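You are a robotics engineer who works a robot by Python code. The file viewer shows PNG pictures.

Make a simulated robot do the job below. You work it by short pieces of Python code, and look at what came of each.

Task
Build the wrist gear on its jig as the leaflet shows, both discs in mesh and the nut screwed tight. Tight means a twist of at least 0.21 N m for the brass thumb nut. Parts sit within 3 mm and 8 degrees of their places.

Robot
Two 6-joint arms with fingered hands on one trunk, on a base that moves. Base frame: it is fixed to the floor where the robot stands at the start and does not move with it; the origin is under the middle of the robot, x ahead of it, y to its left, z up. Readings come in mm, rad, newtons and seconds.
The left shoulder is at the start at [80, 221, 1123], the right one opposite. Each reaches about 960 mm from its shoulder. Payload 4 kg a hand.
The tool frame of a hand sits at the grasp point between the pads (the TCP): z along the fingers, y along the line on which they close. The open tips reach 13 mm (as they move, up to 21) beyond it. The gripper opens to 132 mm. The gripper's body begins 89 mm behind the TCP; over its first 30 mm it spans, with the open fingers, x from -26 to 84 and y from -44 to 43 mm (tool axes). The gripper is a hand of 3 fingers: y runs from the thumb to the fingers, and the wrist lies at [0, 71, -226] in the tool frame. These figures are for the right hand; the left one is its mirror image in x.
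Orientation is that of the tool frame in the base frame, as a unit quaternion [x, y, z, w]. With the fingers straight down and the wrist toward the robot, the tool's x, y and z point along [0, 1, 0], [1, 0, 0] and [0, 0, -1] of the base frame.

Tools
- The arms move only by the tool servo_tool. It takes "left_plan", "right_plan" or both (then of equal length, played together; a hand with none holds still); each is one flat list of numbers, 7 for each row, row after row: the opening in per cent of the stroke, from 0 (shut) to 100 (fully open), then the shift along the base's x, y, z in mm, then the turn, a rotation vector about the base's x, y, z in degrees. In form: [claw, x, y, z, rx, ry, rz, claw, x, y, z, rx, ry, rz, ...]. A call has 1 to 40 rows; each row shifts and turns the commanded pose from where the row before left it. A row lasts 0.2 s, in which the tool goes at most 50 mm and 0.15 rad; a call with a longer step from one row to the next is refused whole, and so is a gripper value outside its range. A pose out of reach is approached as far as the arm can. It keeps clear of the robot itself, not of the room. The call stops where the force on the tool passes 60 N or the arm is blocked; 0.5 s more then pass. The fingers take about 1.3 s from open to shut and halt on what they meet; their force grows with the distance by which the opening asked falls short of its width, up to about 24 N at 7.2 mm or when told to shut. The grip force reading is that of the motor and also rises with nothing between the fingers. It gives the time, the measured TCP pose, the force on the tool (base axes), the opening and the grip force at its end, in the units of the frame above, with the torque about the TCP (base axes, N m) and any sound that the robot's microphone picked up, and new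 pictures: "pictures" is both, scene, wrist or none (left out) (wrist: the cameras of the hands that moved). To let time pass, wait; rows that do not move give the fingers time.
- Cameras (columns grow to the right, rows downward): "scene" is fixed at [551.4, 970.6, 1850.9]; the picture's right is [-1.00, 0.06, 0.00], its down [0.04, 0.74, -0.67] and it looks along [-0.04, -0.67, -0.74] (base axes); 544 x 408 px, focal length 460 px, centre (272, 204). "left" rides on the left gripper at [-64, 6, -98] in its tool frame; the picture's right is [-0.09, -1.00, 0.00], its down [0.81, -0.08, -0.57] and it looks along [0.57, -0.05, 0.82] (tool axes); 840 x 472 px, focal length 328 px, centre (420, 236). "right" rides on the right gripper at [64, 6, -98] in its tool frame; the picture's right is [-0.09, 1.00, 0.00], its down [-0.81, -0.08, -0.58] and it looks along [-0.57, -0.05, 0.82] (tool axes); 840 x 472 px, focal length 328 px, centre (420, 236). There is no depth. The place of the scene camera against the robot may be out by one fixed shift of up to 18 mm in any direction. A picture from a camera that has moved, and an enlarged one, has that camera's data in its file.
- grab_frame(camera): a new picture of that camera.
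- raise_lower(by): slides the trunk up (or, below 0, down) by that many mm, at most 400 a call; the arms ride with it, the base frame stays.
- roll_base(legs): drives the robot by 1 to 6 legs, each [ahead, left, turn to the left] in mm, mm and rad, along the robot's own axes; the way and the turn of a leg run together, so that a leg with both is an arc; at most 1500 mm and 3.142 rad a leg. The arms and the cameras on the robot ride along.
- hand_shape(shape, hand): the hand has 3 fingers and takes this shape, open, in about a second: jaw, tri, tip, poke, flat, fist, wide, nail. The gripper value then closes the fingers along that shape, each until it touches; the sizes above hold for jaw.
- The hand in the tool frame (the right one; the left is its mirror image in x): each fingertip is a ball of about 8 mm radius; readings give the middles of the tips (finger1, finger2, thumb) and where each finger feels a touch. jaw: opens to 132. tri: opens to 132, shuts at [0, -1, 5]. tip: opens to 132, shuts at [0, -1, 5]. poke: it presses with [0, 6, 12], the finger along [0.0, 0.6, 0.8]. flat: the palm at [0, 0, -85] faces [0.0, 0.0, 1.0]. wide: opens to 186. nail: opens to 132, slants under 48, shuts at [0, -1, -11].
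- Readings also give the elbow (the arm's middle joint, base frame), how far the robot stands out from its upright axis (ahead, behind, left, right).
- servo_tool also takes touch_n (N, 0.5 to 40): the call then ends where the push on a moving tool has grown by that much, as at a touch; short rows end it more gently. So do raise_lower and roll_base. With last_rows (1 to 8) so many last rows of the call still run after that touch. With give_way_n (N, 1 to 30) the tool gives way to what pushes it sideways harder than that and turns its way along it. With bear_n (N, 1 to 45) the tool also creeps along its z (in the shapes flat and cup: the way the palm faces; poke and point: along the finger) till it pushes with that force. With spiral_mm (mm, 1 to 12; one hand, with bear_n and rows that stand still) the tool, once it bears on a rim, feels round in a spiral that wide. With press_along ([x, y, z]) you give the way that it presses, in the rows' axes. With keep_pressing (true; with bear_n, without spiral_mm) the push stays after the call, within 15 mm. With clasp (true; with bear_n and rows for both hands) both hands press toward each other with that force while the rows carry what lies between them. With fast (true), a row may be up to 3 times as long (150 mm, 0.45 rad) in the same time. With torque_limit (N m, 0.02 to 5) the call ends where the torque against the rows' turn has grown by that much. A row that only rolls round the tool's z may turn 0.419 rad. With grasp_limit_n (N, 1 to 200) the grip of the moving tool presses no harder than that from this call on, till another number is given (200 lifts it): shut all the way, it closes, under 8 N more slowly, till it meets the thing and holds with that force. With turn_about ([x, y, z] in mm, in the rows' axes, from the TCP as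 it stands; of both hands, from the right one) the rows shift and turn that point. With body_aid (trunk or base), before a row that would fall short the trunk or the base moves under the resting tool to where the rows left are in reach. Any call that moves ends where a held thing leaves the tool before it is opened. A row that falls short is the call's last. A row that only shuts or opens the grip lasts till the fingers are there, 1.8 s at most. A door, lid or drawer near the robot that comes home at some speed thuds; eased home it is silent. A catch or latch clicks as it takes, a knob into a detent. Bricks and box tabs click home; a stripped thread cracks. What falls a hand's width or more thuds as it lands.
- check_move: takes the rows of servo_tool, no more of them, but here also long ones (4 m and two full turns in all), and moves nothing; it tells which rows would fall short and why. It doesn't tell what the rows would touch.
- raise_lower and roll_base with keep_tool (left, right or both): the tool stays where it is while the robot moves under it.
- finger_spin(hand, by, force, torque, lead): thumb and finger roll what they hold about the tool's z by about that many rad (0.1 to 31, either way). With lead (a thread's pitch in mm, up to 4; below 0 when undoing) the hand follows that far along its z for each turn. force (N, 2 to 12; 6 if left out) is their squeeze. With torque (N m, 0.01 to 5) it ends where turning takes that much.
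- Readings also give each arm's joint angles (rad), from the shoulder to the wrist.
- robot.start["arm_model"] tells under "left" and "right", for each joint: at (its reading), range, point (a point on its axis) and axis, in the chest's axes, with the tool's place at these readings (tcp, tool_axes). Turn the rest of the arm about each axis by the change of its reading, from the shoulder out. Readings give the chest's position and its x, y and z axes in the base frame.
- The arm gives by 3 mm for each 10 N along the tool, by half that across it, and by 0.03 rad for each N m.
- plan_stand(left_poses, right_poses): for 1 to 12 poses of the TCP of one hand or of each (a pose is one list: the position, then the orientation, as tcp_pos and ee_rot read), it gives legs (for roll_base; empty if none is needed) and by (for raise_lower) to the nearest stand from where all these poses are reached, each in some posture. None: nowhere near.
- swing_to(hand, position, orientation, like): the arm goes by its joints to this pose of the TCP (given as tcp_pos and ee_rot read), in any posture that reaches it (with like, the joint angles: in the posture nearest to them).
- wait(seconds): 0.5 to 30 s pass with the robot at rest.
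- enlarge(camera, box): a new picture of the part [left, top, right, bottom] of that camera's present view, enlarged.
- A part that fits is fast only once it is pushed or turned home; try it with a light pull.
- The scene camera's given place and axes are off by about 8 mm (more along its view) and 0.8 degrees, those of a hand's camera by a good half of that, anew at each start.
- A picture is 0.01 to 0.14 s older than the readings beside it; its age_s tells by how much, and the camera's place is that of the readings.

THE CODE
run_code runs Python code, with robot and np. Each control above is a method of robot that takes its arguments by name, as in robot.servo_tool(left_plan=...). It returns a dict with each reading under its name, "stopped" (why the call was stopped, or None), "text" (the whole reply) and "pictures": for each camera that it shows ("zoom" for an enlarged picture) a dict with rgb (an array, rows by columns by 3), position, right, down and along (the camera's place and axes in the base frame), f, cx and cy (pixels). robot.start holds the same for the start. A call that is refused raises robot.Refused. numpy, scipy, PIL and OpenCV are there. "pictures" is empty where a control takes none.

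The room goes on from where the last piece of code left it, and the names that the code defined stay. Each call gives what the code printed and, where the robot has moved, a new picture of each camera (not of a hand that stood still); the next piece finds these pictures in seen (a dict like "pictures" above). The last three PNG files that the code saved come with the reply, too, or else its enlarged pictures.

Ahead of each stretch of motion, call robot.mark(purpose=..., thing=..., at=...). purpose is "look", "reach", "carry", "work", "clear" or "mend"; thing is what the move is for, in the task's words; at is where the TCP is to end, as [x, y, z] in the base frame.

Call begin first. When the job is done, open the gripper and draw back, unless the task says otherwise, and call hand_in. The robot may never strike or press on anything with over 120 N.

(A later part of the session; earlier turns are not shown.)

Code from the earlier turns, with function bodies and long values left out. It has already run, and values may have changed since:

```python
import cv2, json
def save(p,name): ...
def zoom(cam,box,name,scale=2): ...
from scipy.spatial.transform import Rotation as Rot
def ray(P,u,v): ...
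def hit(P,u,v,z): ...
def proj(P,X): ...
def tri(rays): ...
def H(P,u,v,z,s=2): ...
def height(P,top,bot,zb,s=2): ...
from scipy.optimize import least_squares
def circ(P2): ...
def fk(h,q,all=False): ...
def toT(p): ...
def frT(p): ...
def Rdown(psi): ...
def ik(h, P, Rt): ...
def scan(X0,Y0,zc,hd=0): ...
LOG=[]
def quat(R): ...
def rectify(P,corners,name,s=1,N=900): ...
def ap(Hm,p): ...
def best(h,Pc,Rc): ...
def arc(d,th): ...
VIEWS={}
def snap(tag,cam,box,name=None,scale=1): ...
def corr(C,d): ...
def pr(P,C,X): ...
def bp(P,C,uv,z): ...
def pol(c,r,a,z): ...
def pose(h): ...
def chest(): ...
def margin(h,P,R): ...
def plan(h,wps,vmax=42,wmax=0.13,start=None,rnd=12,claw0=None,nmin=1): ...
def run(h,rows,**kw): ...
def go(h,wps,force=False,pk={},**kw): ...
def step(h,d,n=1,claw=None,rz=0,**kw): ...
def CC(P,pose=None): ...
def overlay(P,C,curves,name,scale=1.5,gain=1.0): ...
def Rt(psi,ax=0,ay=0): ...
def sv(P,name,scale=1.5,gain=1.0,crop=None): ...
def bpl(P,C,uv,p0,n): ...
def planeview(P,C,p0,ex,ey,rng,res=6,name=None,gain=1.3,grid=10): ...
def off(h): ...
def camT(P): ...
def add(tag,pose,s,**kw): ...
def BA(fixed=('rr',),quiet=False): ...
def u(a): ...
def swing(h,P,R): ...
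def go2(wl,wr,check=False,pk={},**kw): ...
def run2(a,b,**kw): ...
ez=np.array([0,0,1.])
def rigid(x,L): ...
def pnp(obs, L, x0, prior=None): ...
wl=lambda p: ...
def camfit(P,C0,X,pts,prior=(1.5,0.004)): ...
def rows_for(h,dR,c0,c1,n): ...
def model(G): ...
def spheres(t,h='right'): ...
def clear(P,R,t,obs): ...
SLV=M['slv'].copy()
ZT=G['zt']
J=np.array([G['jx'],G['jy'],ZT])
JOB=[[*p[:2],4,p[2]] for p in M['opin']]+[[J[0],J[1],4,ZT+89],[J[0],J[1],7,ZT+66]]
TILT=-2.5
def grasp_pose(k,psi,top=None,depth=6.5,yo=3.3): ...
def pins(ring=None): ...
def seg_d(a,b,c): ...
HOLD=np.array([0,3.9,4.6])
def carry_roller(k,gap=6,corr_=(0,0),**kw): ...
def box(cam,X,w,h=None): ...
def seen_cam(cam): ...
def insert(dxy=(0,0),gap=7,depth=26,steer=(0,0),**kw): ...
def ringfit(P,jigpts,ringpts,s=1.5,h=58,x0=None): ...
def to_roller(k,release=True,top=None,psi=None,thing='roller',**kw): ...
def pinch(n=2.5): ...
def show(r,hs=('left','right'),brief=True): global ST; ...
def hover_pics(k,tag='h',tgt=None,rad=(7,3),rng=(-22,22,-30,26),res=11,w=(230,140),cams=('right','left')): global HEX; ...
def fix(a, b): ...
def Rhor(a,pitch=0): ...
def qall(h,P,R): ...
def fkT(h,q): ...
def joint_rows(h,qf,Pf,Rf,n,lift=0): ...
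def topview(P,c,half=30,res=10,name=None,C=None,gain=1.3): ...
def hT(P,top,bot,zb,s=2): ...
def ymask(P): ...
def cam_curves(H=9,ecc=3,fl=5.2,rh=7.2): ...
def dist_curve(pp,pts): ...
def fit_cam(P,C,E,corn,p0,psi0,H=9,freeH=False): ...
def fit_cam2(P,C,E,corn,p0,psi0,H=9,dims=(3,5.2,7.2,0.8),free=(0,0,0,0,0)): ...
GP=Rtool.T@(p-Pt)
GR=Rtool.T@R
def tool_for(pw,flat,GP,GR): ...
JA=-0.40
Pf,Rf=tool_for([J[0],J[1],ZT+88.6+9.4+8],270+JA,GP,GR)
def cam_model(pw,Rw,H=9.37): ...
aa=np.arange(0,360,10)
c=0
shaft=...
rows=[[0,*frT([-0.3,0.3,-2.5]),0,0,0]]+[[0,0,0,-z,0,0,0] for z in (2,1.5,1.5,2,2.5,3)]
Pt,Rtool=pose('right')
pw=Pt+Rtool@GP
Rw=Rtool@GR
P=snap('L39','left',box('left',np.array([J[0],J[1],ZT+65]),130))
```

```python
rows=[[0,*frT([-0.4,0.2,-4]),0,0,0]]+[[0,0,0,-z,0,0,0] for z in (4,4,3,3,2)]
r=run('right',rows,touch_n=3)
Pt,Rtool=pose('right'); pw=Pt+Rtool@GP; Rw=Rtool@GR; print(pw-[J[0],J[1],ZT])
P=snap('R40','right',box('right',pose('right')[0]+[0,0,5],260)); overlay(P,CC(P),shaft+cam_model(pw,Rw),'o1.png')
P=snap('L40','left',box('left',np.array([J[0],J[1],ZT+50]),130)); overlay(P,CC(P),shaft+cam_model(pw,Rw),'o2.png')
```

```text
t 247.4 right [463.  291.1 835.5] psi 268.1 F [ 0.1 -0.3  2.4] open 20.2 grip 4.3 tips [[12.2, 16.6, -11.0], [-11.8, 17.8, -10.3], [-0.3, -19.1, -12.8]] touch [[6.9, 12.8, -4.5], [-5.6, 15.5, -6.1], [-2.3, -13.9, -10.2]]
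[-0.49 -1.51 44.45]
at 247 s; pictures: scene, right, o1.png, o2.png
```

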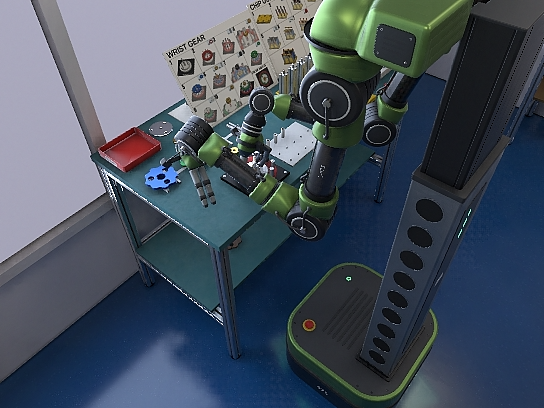

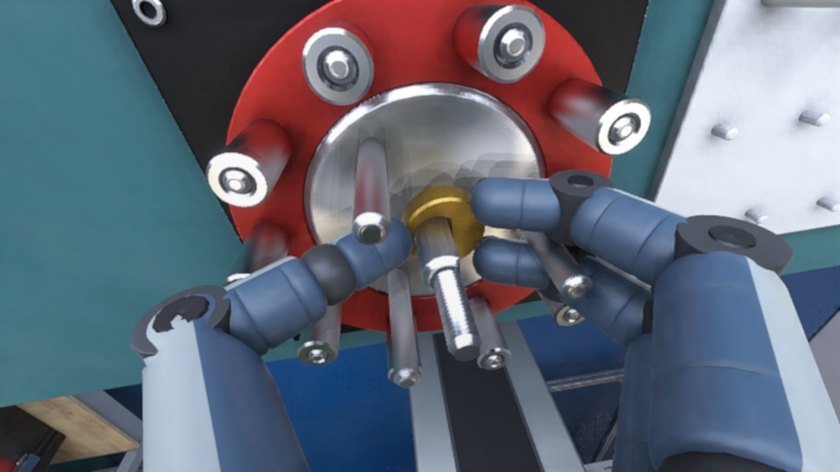

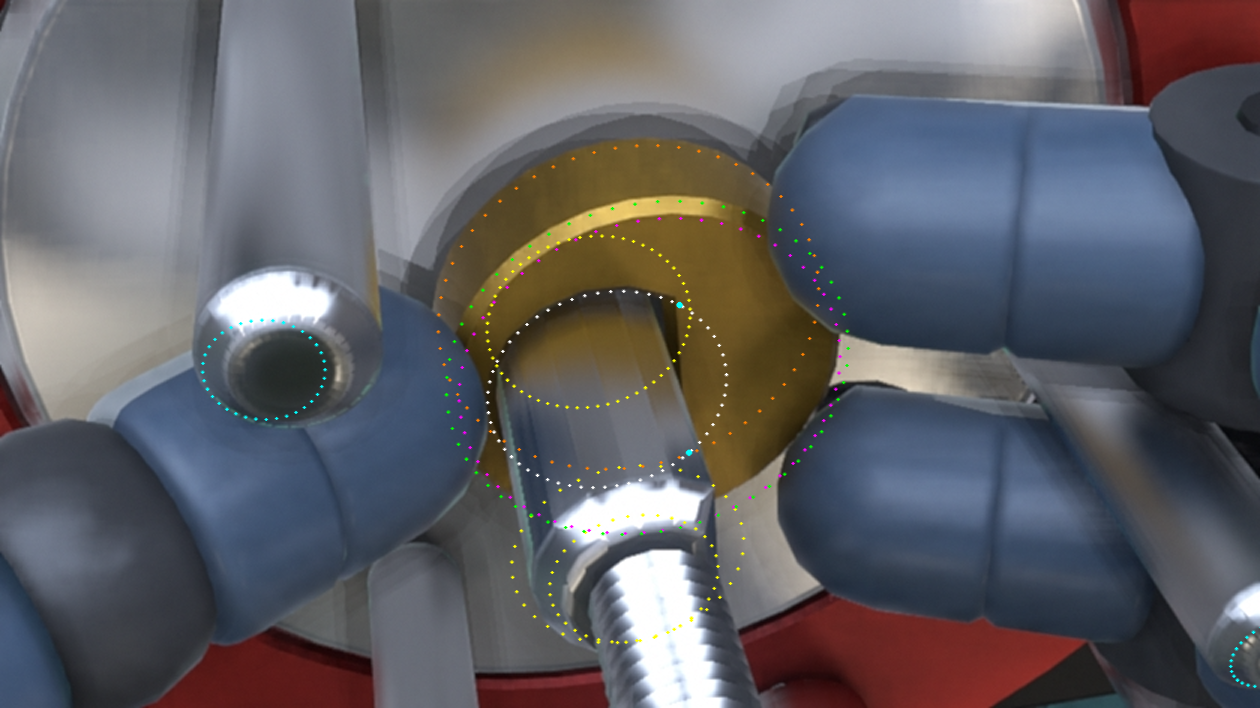

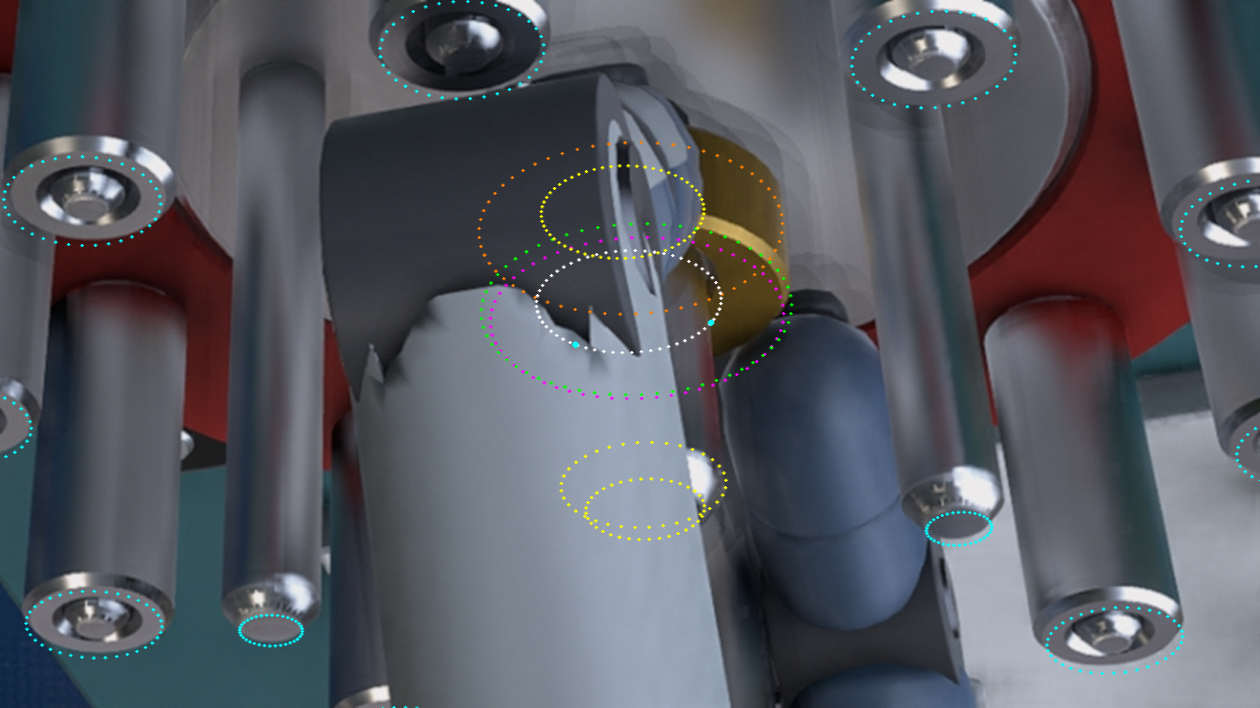

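```python
print(JOB,HOLD,TILT,SLV)
for ps in range(200,330,15):
    print(ps,[round(float(margin('right',[*s[:2],ZT+z],Rt(ps,-2.5))[1]),2) for s in SLV for z in (36,110)])
print('left at jig / blue')
for ps in range(0,360,15):
    print(ps,[round(float(margin('left',p_,Rt(ps))[1]),2) for p_ in ([J[0],J[1],ZT+70],[J[0],J[1],ZT+120],[690,498,ZT+20],[690,498,ZT+100],[680,365,ZT+20])])
```

```text
[[np.float64(490.65481881000653), np.float64(310.55038015753314), 4, np.float64(876.0330233758111)], [np.float64(435.2245633463227), np.float64(310.9393214394025), 4, np.float64(876.0330233758111)], [np.float64(462.60285804748537), np.float64(262.74084142865644), 4, np.float64(876.0330233758111)], [np.float64(462.82741340127154), np.float64(294.743514341864), 4, np.float64(888.369793495337)], [np.float64(462.82741340127154), np.float64(294.743514341864), 7, np.float64(865.369793495337)]] [0.  3.9 4.6] -2.5 [[516.07  84.63 840.04]
 [516.53 124.53 840.04]
 [517.01 164.39 840.04]]
200 [0.06, 0.03, -0.04, -0.06, -0.14, -0.14]
215 [0.36, 0.29, 0.26, 0.2, 0.16, 0.12]
230 [0.62, 0.42, 0.54, 0.45, 0.45, 0.38]
245 [0.49, 0.31, 0.54, 0.36, 0.59, 0.4]
260 [0.34, 0.17, 0.4, 0.23, 0.45, 0.28]
275 [0.19, 0.03, 0.25, 0.09, 0.31, 0.15]
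290 [0.05, -0.11, 0.1, -0.05, 0.16, 0.0]
305 [-0.09, -0.25, -0.04, -0.19, 0.02, -0.14]
320 [-0.22, -0.38, -0.17, -0.33, -0.11, -0.27]
left at jig / blue
0 [-0.53, -0.65, -1.0, -0.16, -1.0]
15 [-0.44, -0.55, -1.0, -0.16, -1.0]
30 [-0.32, -0.42, -1.0, -0.15, -1.0]
45 [-0.18, -0.28, -1.0, -0.11, 0.22]
60 [-0.04, -0.13, -1.0, -0.04, 0.25]
75 [0.12, 0.02, 0.29, 0.06, 0.34]
90 [0.28, 0.16, 0.38, 0.18, 0.46]
105 [0.43, 0.3, 0.5, 0.32, 0.6]
120 [0.54, 0.43, 0.63, 0.45, 0.73]
135 [0.31, 0.26, 0.76, 0.58, 0.67]
150 [0.01, -0.0, 0.63, 0.53, 0.36]
165 [0.01, -0.0, 0.32, 0.25, 0.02]
180 [0.31, 0.26, -0.03, -0.05, 0.05]
195 [0.54, 0.43, 0.1, 0.07, 0.39]
210 [0.43, 0.3, 0.44, 0.36, 0.69]
225 [0.27, 0.16, 0.74, 0.62, 0.72]
240 [0.12, 0.01, 0.71, 0.53, 0.59]
255 [-0.04, -0.14, 0.58, 0.4, 0.45]
270 [-0.18, -0.28, 0.45, 0.26, 0.33]
285 [-0.32, -0.42, 0.34, 0.14, 0.24]
300 [-0.44, -0.55, 0.27, 0.02, 0.22]
315 [-0.53, -0.66, -1.0, -0.07, -1.0]
330 [-0.58, -0.72, -1.0, -0.13, -1.0]
345 [-0.58, -0.72, -1.0, -0.15, -1.0]
at 247 s; pictures: none, as the robot has not moved
```

```python
p,R=pose('right')
robot.mark(purpose='clear',thing='orange cam',at=frT(p+60*ez).tolist())
r=run('right',[[10,0,0,1.5,0,0,0],[22,0,0,0,0,0,0],[22,0,0,0,0,0,0]],pictures='none')
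print(r['right_fingertips'])
P=snap('R41','right',box('right',pose('right')[0]+[0,0,5],260),'o1.png',1.5)
```

```text
t 248.9 right [462.6 291.5 835.7] psi 268.1 F [ 1.  -1.   0.3] open 29.3 grip 0.0 tips [[12.7, 23.1, -10.7], [-12.1, 22.0, -10.4], [-0.2, -23.5, -13.4]] touch [[3.6, 29.6, -12.6], None, [0.2, -54.3, -28.8]]
[[12.7, 23.1, -10.7], [-12.1, 22.0, -10.4], [-0.2, -23.5, -13.4]]
at 249 s; pictures: scene, right, o1.png
```

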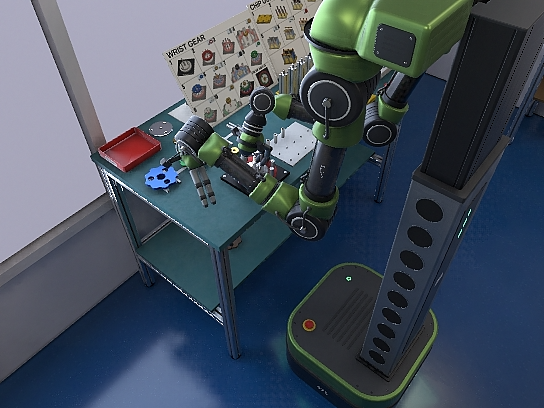

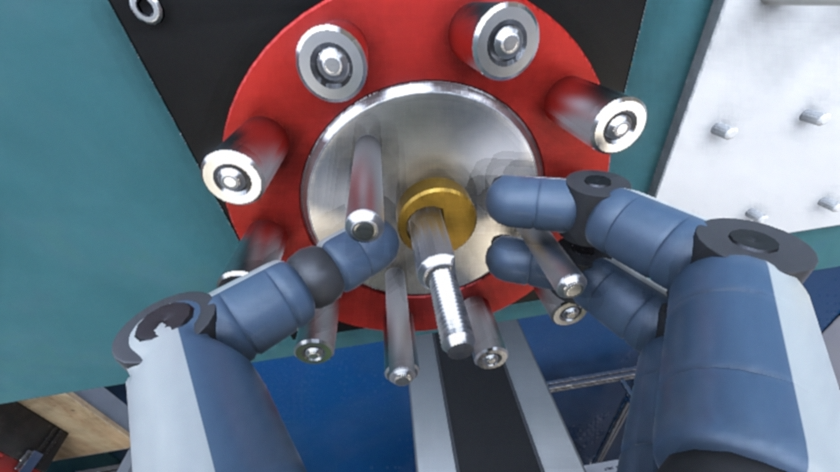

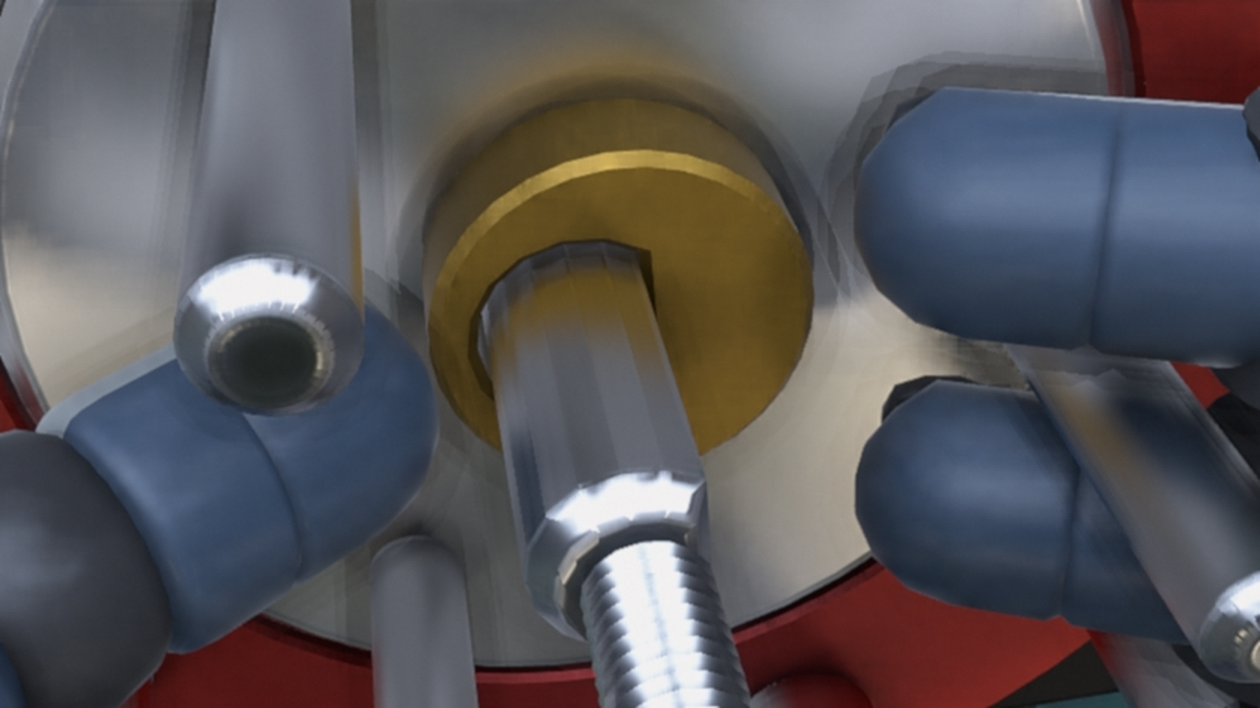

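```python
p,R=pose('right'); Po=np.array([512,88,ZT+100])
robot.mark(purpose='clear',thing='orange cam',at=frT(Po).tolist())
r=go('right',[(p+[0.6,0,20],None,22,10),(p+[0.6,0,50],None,22,16),(np.array([p[0]+3,p[1]-10,ZT+104]),None,22,25),(Po,Rt(235,-2.5),22,40)])
P=snap('L42','left',box('left',np.array([J[0],J[1],ZT+45]),200)); 
RZ=Rot.from_euler('z',270+JA-90,degrees=True).as_matrix()
overlay(P,CC(P),shaft+cam_model(np.array([J[0],J[1],ZT+39.4]),RZ)[:3],'o2.png')
P=snap('R42','right',box('right',np.array([J[0],J[1],ZT+45]),200)); overlay(P,CC(P),shaft+cam_model(np.array([J[0],J[1],ZT+39.4]),RZ)[:3],'o1.png')
P=snap('L42blue','left',box('left',np.array([690,498,ZT+18]),260),'o3.png',1.5)
```

```text
t 251.7 right [512.1  87.7 898.1] psi 235.0 F [0.  1.4 0.7] open 28.9 grip 0.2
at 252 s; pictures: scene, right, o2.png, o1.png, o3.png
```

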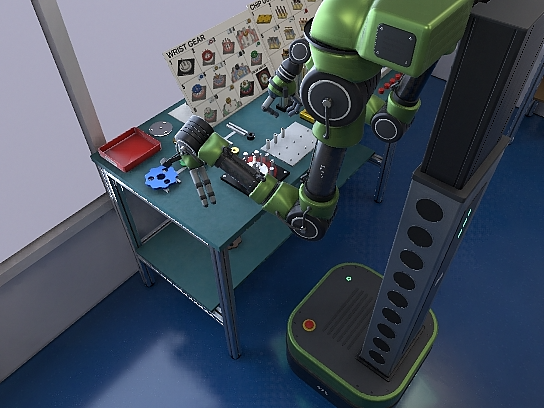

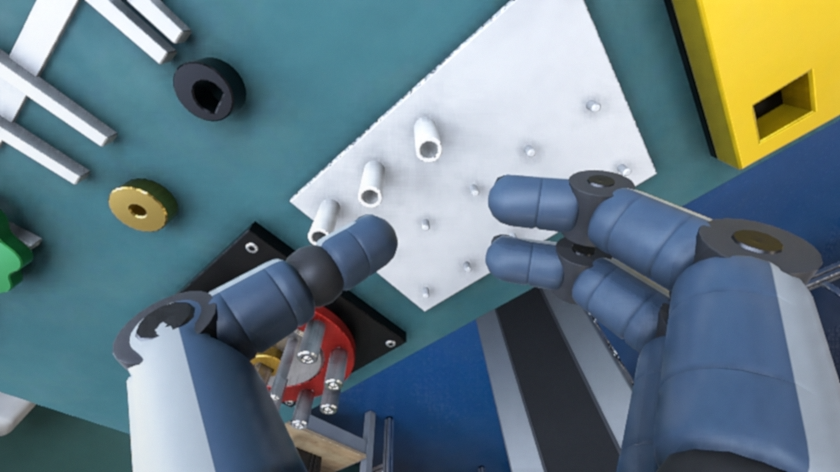

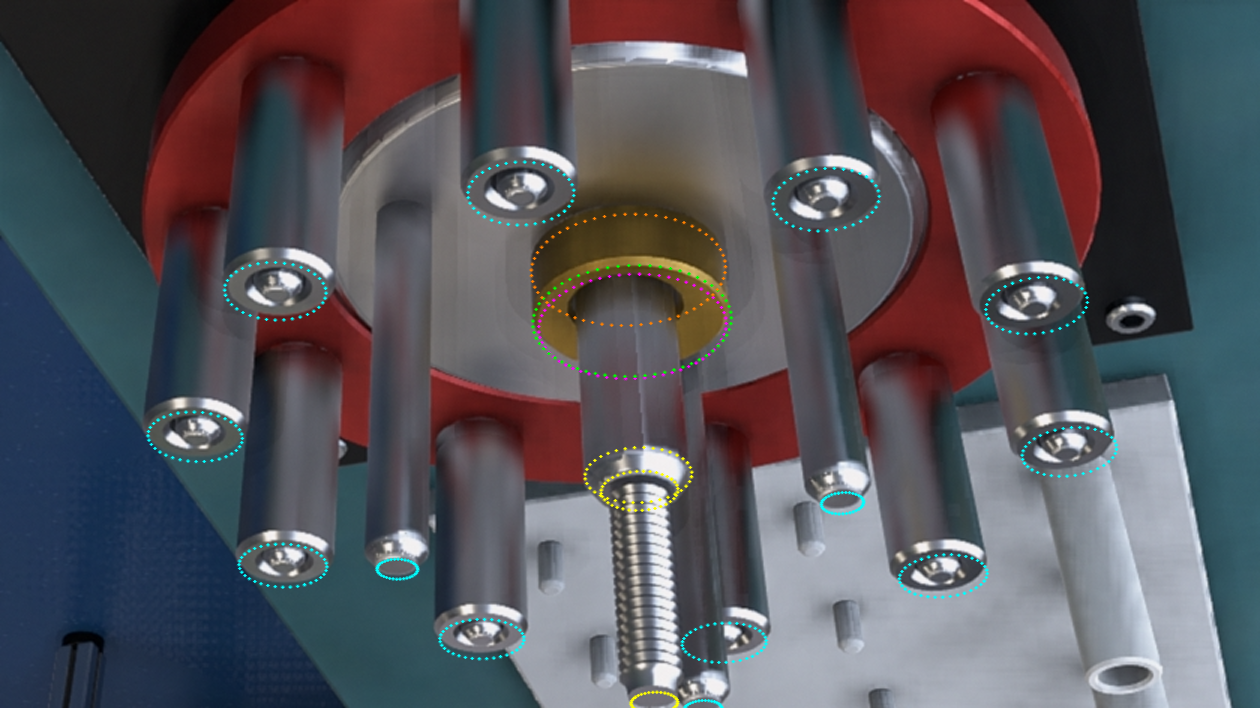

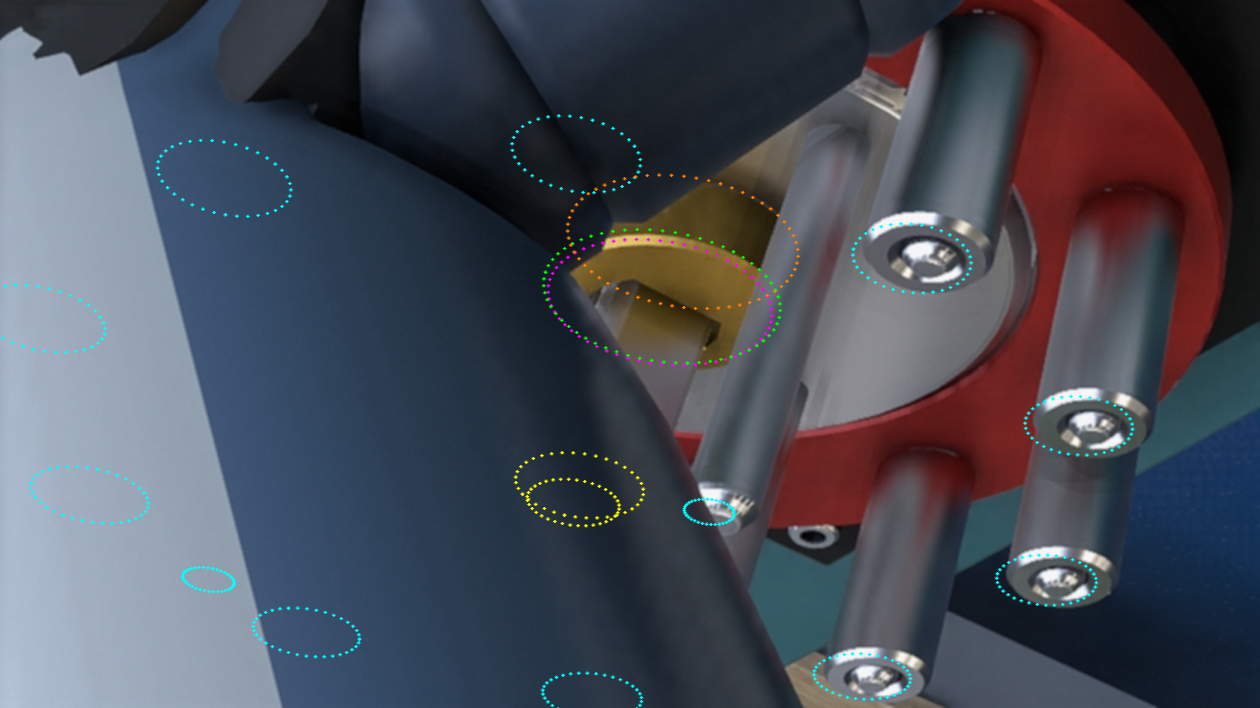

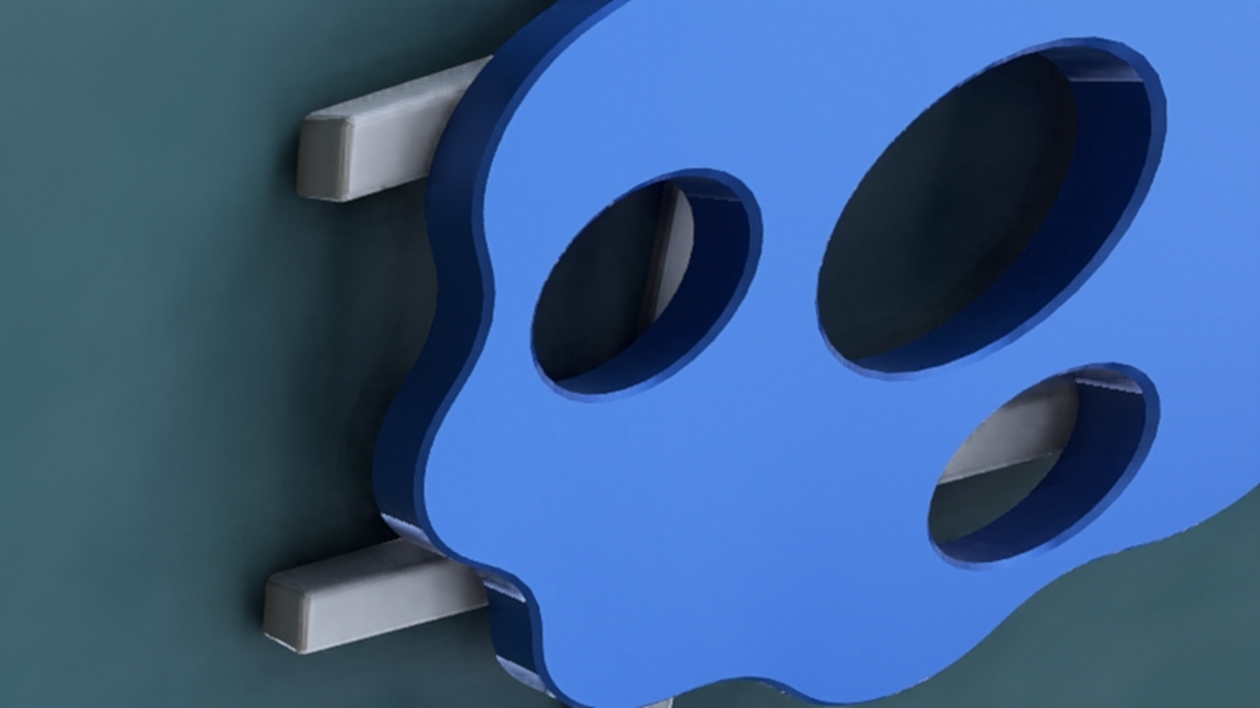

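```python
snap('R42cam','right',[150,45,290,124],'o1.png',1.5); snap('R42nut','right',[75,165,215,244],'o2.png',1.5); snap('R42slv','right',[280,100,480,250])
P=snap('L42blue','left',[480,0,840,260],'o3.png',1.5)
print(VIEWS['L42blue']['rgb'].shape,VIEWS['L17blue']['rgb'].shape)
sv(VIEWS['L17blue'],'o4.png',1.5)
```

```text
(472, 840, 3) (472, 840, 3)
at 252 s; pictures: o2.png, o3.png, o4.png
```

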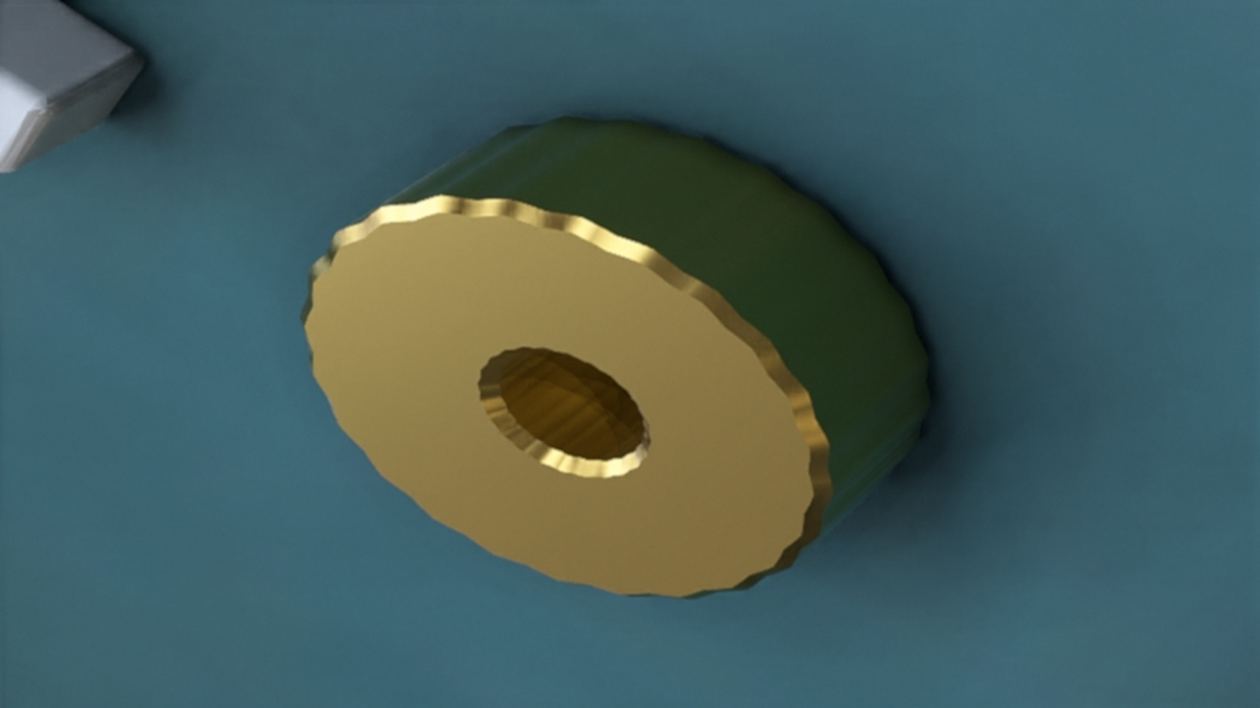

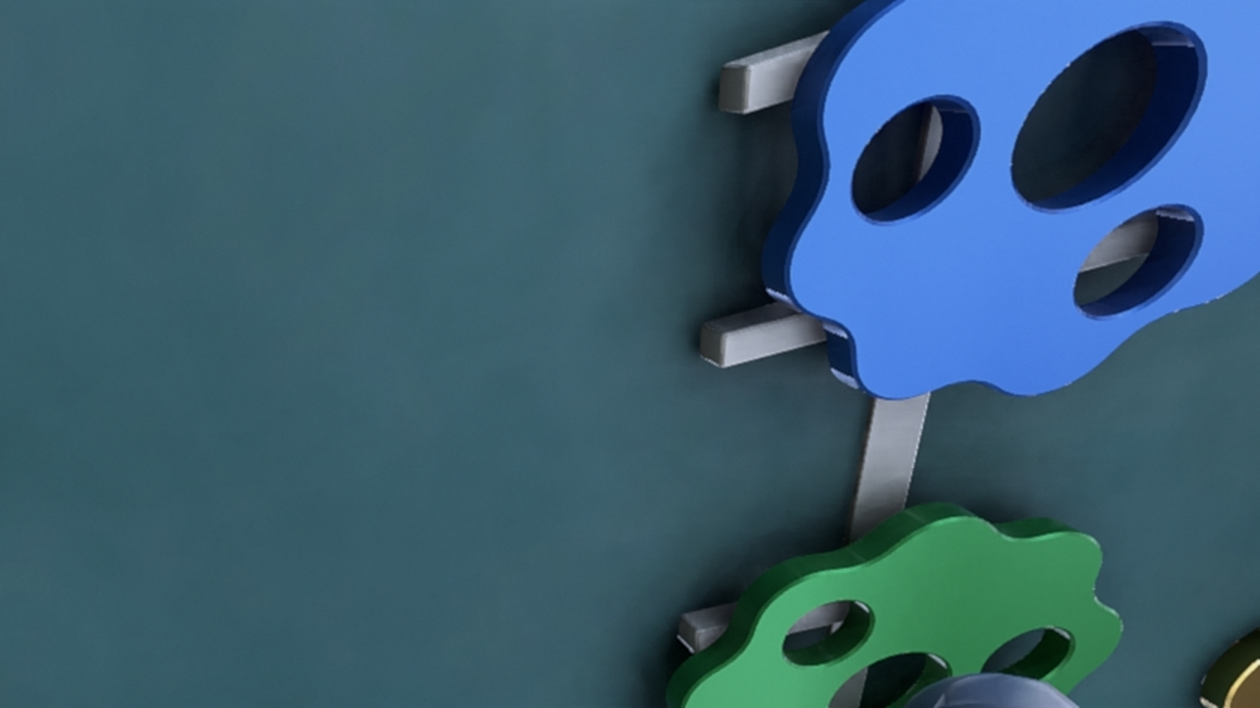

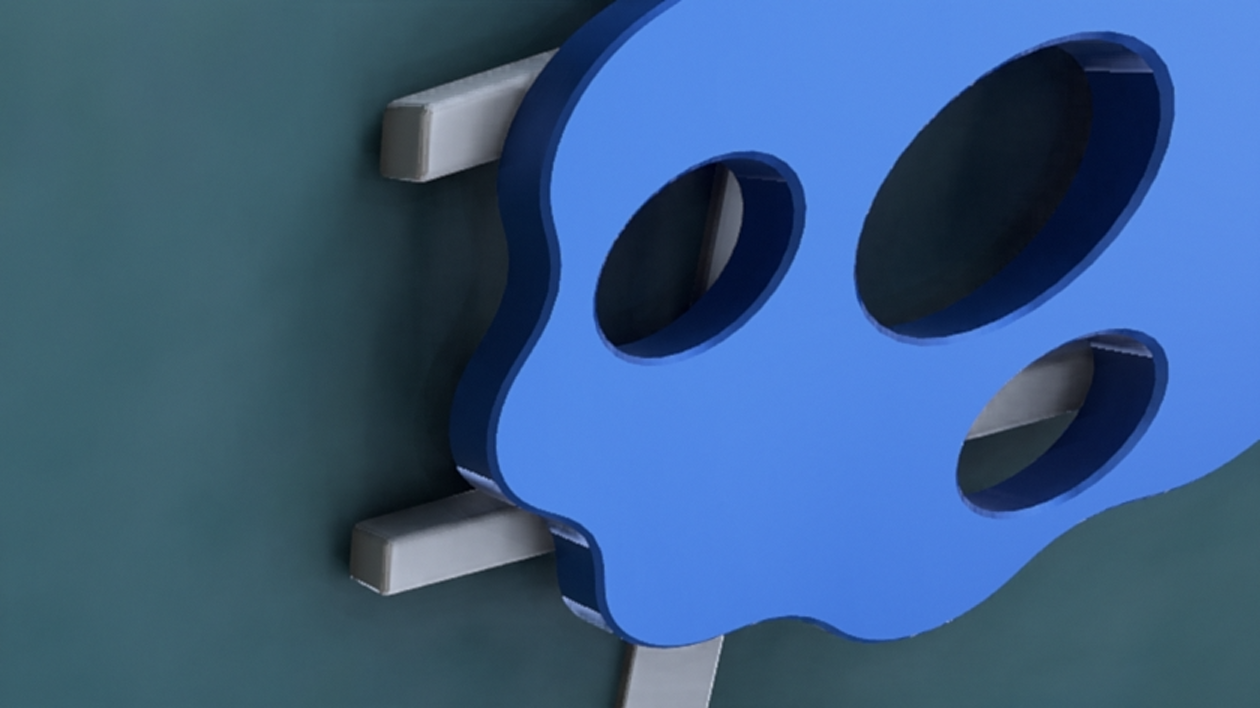

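```python
from scipy.ndimage import map_coordinates
def troch(d,n=270):
    t=np.linspace(0,2*np.pi,n,endpoint=False); T=58*np.c_[np.cos(t),np.sin(t)]-3*np.c_[np.cos(10*t),np.sin(10*t)]
    D=58*np.c_[-np.sin(t),np.cos(t)]-30*np.c_[-np.sin(10*t),np.cos(10*t)]; D/=np.linalg.norm(D,axis=1)[:,None]; N=np.c_[D[:,1],-D[:,0]]
    return T-d*N,N
def disc2d(dim,green=False):
    """top-face edge points and normals pointing out of the material; disc x axis goes through a hole"""
    d,rh,rc=dim; Q,N=troch(d)
    if green: r2=Rot.from_euler('z',20,degrees=True).as_matrix()[:2,:2]; Q=Q@r2.T; N=N@r2.T
    Qs=[Q];Ns=[N]
    for c,r,n in [((0,0),rc,72)]+[(32*u(t)[:2],rh,48) for t in (0,120,240)]:
        t=np.linspace(0,2*np.pi,n,endpoint=False); n_=np.c_[np.cos(t),np.sin(t)]; Qs.append(np.array(c)+r*n_); Ns.append(-n_)
    Q=np.concatenate(Qs);N=np.concatenate(Ns); return np.c_[Q,np.zeros(len(Q))],np.c_[N,np.zeros(len(N))]
def Rxyz(x): return Rot.from_rotvec([x[4],x[5],0]).as_matrix()@Rot.from_euler('z',x[3],degrees=True).as_matrix()
def edges(P,C,X,N,reach,ref=None,thr=25,ctol=45):
    im=cv2.GaussianBlur(P['rgb'].astype(np.float32),(0,0),0.8); p=pr(P,C,X); q=pr(P,C,X+0.1*N)-p
    Tn=np.cross(N,ez); tq=pr(P,C,X+0.1*Tn)-p; n=np.c_[tq[:,1],-tq[:,0]]; n/=np.linalg.norm(n,axis=1)[:,None]; n*=np.sign((n*q).sum(1))[:,None]
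    s=np.arange(-reach-4,reach+4.01,0.25); uv=p[:,None]+s[None,:,None]*n[:,None]; H_,W_=im.shape[:2]
    ok=(uv[...,0].min(1)>2)&(uv[...,0].max(1)<W_-2)&(uv[...,1].min(1)>2)&(uv[...,1].max(1)<H_-2)
    prof=np.stack([map_coordinates(im[...,k],[uv[...,1]-.5,uv[...,0]-.5],order=1,mode='nearest') for k in range(3)],-1)
    c0=prof[:,:6].mean(1); ref=np.median(c0[ok],0) if ref is None else ref; ok&=np.linalg.norm(c0-ref,axis=1)<ctol
    dd=np.linalg.norm(prof-c0[:,None],axis=2); g=np.gradient(dd,axis=1); I=[];E_=[]
    for i in np.where(ok)[0]:
        k=np.argmax(dd[i]>thr)
        if k<10 or k>len(s)-12: continue
        k2=k-4+np.argmax(g[i,k-4:k+8]); I.append(i); E_.append(uv[i,k2])
    I=np.array(I); return I,np.array(E_),n[I]
def fit_disc(views,x0,dim,green=False,free=(1,1,1,1,0,0),fdim=(0,0,0),reaches=(30,14,7,4),ref=None,name=None,mask=None,**kw):
    x=np.array(x0,float); dim=np.array(dim,float); fr=np.array(free,bool); fd=np.array(fdim,bool)
    for reach in reaches:
        Q,N=disc2d(dim,green); R=Rxyz(x); obs=[]
        for P,C in views:
            I,E_,n=edges(P,C,Q@R.T+x[:3],N@R.T,reach,ref,**kw)
            if mask is not None: k=mask(P,E_); I,E_,n=I[k],E_[k],n[k]
            obs.append((I,E_,n))
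        def f(v):
            y=x.copy(); y[fr]=v[:fr.sum()]; dm=dim.copy(); dm[fd]=v[fr.sum():]; Q,_=disc2d(dm,green); X=Q@Rxyz(y).T+y[:3]
            return np.concatenate([((pr(P,C,X[I])-E_)*n).sum(1) for (P,C),(I,E_,n) in zip(views,obs)])
        s=least_squares(f,np.r_[x[fr],dim[fd]],loss='cauchy',f_scale=max(0.7,reach/6),x_scale=np.r_[np.array([1,1,1,1,.02,.02])[fr],np.ones(fd.sum())*.3]); x[fr]=s.x[:fr.sum()]; dim[fd]=s.x[fr.sum():]
    print('disc',x[:2],'z',round(x[2]-ZT,2),'ang',round(x[3],2),'tilt',np.degrees(x[4:]),'dim',dim,'n',len(s.fun),'med res',np.median(abs(s.fun)).round(2))
    if name:
        Q,_=disc2d(dim,green); overlay(views[0][0],views[0][1],[(Q@Rxyz(x).T+x[:3])[::2]],name)
    return x,dim
P=VIEWS['L17blue']; C=CC(P)
c=bp(P,C,np.array([(1013,188),(700,257),(1062,423)])/1.5,ZT+18); print(c, np.linalg.norm(c[1:]-c[0],axis=1), np.degrees(np.arctan2(*(c[1:]-c[0])[:,1::-1].T)))
x0=[*c[0],np.degrees(np.arctan2(*(c[1]-c[0])[1::-1])),0,0]
xb,dimb=fit_disc([(P,C)],x0,(8.3,10.5,15),free=(1,1,1,1,0,0),fdim=(1,1,1),name='o1.png')
P=VIEWS['L42blue']; xb2,dimb2=fit_disc([(P,CC(P))],xb,dimb,free=(1,1,1,1,0,0),fdim=(1,1,1),reaches=(12,6,4),name='o2.png')
```

```text
[[686.3  498.01 817.37]
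 [654.67 500.68 817.37]
 [699.53 468.65 817.37]] [31.74 32.21] [175.18 -65.74]
disc [687.12 496.79] z 17.05 ang 174.56 tilt [0. 0.] dim [ 8.23 10.71 15.01] n 296 med res 0.25
disc [686.92 496.55] z 15.69 ang 174.73 tilt [0. 0.] dim [ 8.05 10.63 14.95] n 295 med res 0.24
at 252 s; pictures: o1.png, o2.png
```

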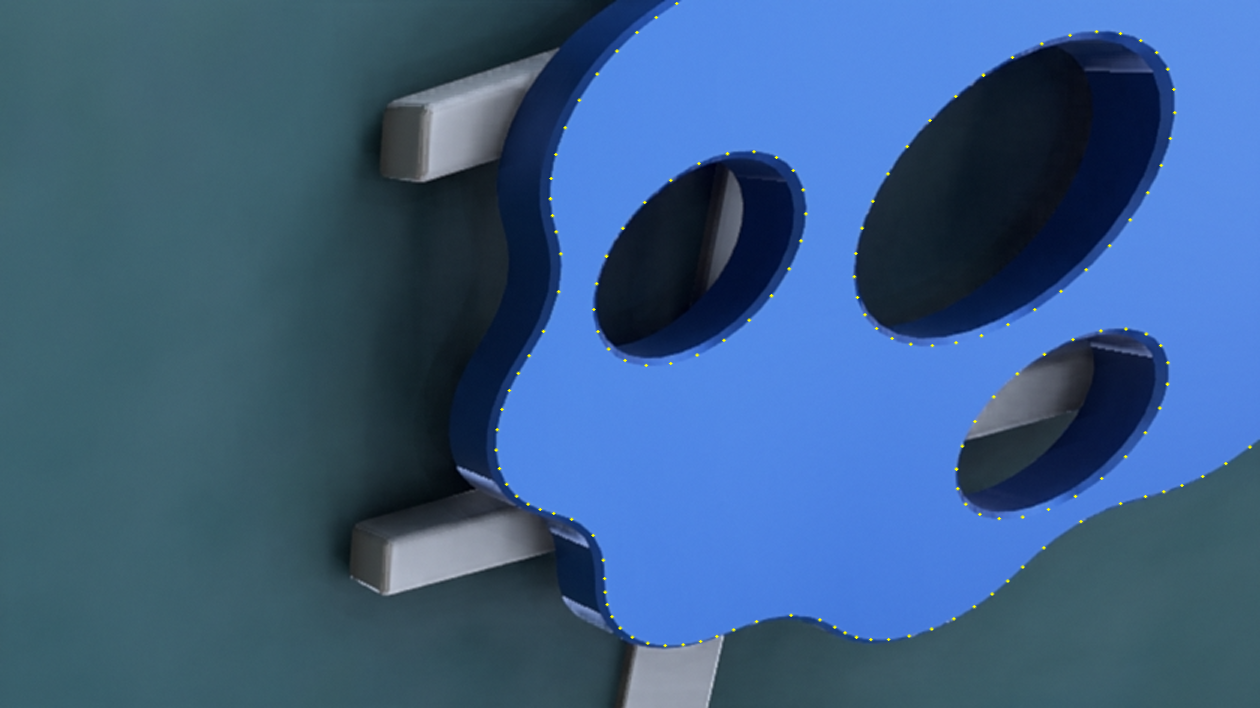

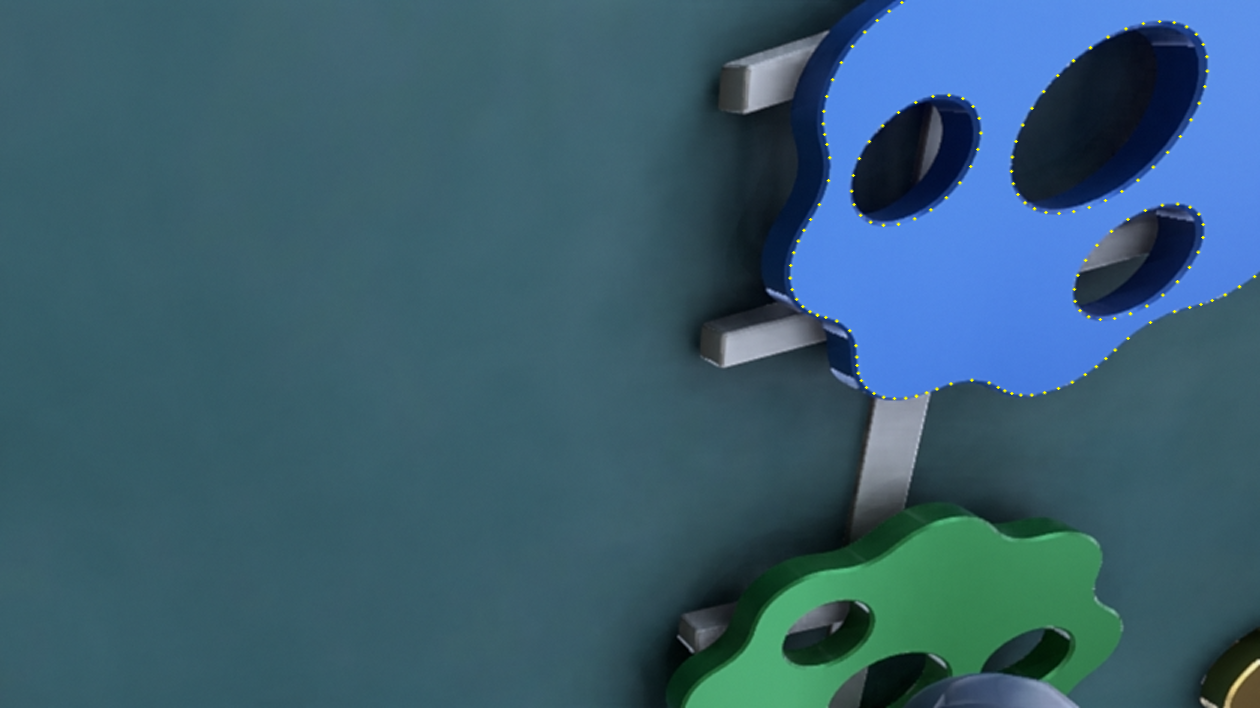

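```python
tab=set()
for l in LOG:
    if 'left_fingertips' in l and not l.get('left_touch'):
        t=np.array(l['left_fingertips']); tab.add((round(l['left_opening']/3)*3,tuple(t[0,1:].round(0)),tuple(t[2,1:].round(0))))
for t in sorted(tab): print(t)
P=VIEWS['L17blue']; C=CC(P); R=Rxyz(xb)
Q,_=troch(7.5); Q3=lambda z:np.c_[Q,np.full(len(Q),z)]@R.T+xb[:3]
overlay(P,C,[Q3(-0.7)[::2],Q3(-7.3)[::2],Q3(-9.3)[::2],pol(xb,14.3,np.arange(0,360,5),xb[2]-7.3)],'o1.png',gain=1.5)
print('rail tops',bp(P,C,np.array([(428,105),(425,178),(388,540),(388,595)])/1.5,ZT+9))
print('rail feet',bp(P,C,np.array([(383,112),(383,178),(352,528),(352,580)])/1.5,ZT))
print('bar',bp(P,C,np.array([(633,648),(722,638),(622,706),(710,706)])/1.5,ZT+3))
```

```text
(6, (np.float64(11.0), np.float64(5.0)), (np.float64(-12.0), np.float64(5.0)))
(132, (np.float64(73.0), np.float64(6.0)), (np.float64(-76.0), np.float64(4.0)))
(132, (np.float64(75.0), np.float64(5.0)), (np.float64(-76.0), np.float64(3.0)))
(141, (np.float64(80.0), np.float64(2.0)), (np.float64(-82.0), np.float64(1.0)))
(147, (np.float64(80.0), np.float64(1.0)), (np.float64(-81.0), np.float64(-0.0)))
(147, (np.float64(82.0), np.float64(2.0)), (np.float64(-82.0), np.float64(-0.0)))
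(153, (np.float64(85.0), np.float64(-0.0)), (np.float64(-84.0), np.float64(-3.0)))
(180, (np.float64(95.0), np.float64(-6.0)), (np.float64(-96.0), np.float64(-9.0)))
(186, (np.float64(101.0), np.float64(-12.0)), (np.float64(-103.0), np.float64(-14.0)))
(186, (np.float64(102.0), np.float64(-12.0)), (np.float64(-104.0), np.float64(-15.0)))
rail tops [[629.11 523.2  808.37]
 [629.44 515.74 808.37]
 [628.59 473.45 808.37]
 [629.16 465.74 808.37]]
rail feet [[629.18 522.15 799.37]
 [629.69 515.03 799.37]
 [628.81 472.43 799.37]
 [629.27 464.92 799.37]]
bar [[666.14 444.61 802.37]
 [677.85 442.52 802.37]
 [666.09 435.69 802.37]
 [678.24 431.96 802.37]]
at 252 s; pictures: o1.png
```

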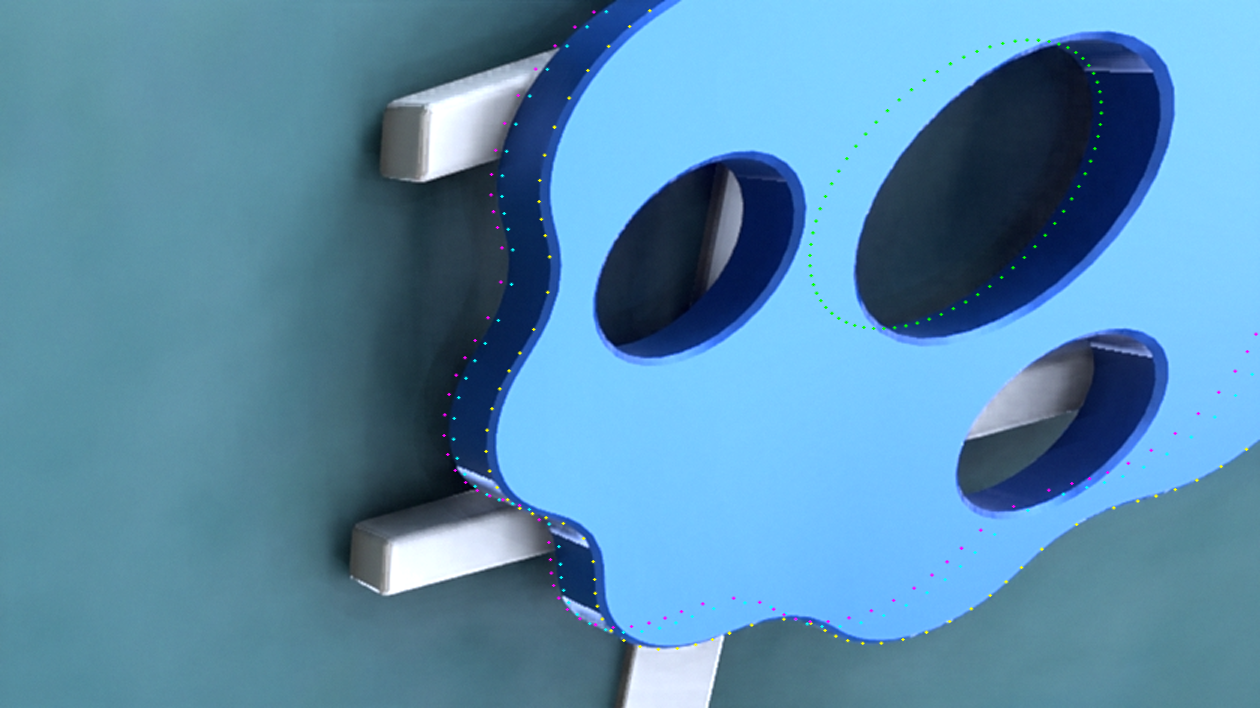

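```python
Q,_=troch(-0.2,2000); k=np.where(Q[:,0]<0)[0]; i=k[np.argmin(abs(Q[k,1]-12))]; print('finger centre',Q[i],'thumb',Q[0])
YD=(-Q[i,0]-Q[0,0])/2+0.5; print(YD)
psb=xb[3]+120-180
Pb=np.array([*(xb[:2]+YD*u(psb)[:2]),ZT+17.5+32]); Rb=Rt(psb,0)
p,R=pose('left')
robot.mark(purpose='reach',thing='blue disc',at=frT(Pb-[0,0,24]).tolist())
r=go('left',[(np.array([Pb[0]-25,Pb[1],ZT+88]),Rt(psb+4),63,40),(Pb+[0,0,14],Rb,61,25),(Pb,Rb,61,12)])
print(r['left_fingertips'])
P=snap('L43','left',[130,20,710,346]); x,_=fit_disc([(P,CC(P))],xb,dimb,free=(1,1,1,1,0,0),reaches=(12,6,4),name='o1.png')
```

```text
finger centre [-57.57  12.  ] thumb [55.2  0. ]
1.6873669676602425
t 254.1 left [688.2 499.3 849.7] psi 114.5 F [ 0.2  0.1 -0.1] open 112.9 grip 0.0
[[-10.9, 65.6, 4.8], [11.9, 64.9, 5.2], [-0.2, -65.1, 4.1]]
disc [687.04 496.72] z 17.46 ang 174.57 tilt [0. 0.] dim [ 8.23 10.71 15.01] n 486 med res 0.37
at 254 s; pictures: scene, left, o1.png
```

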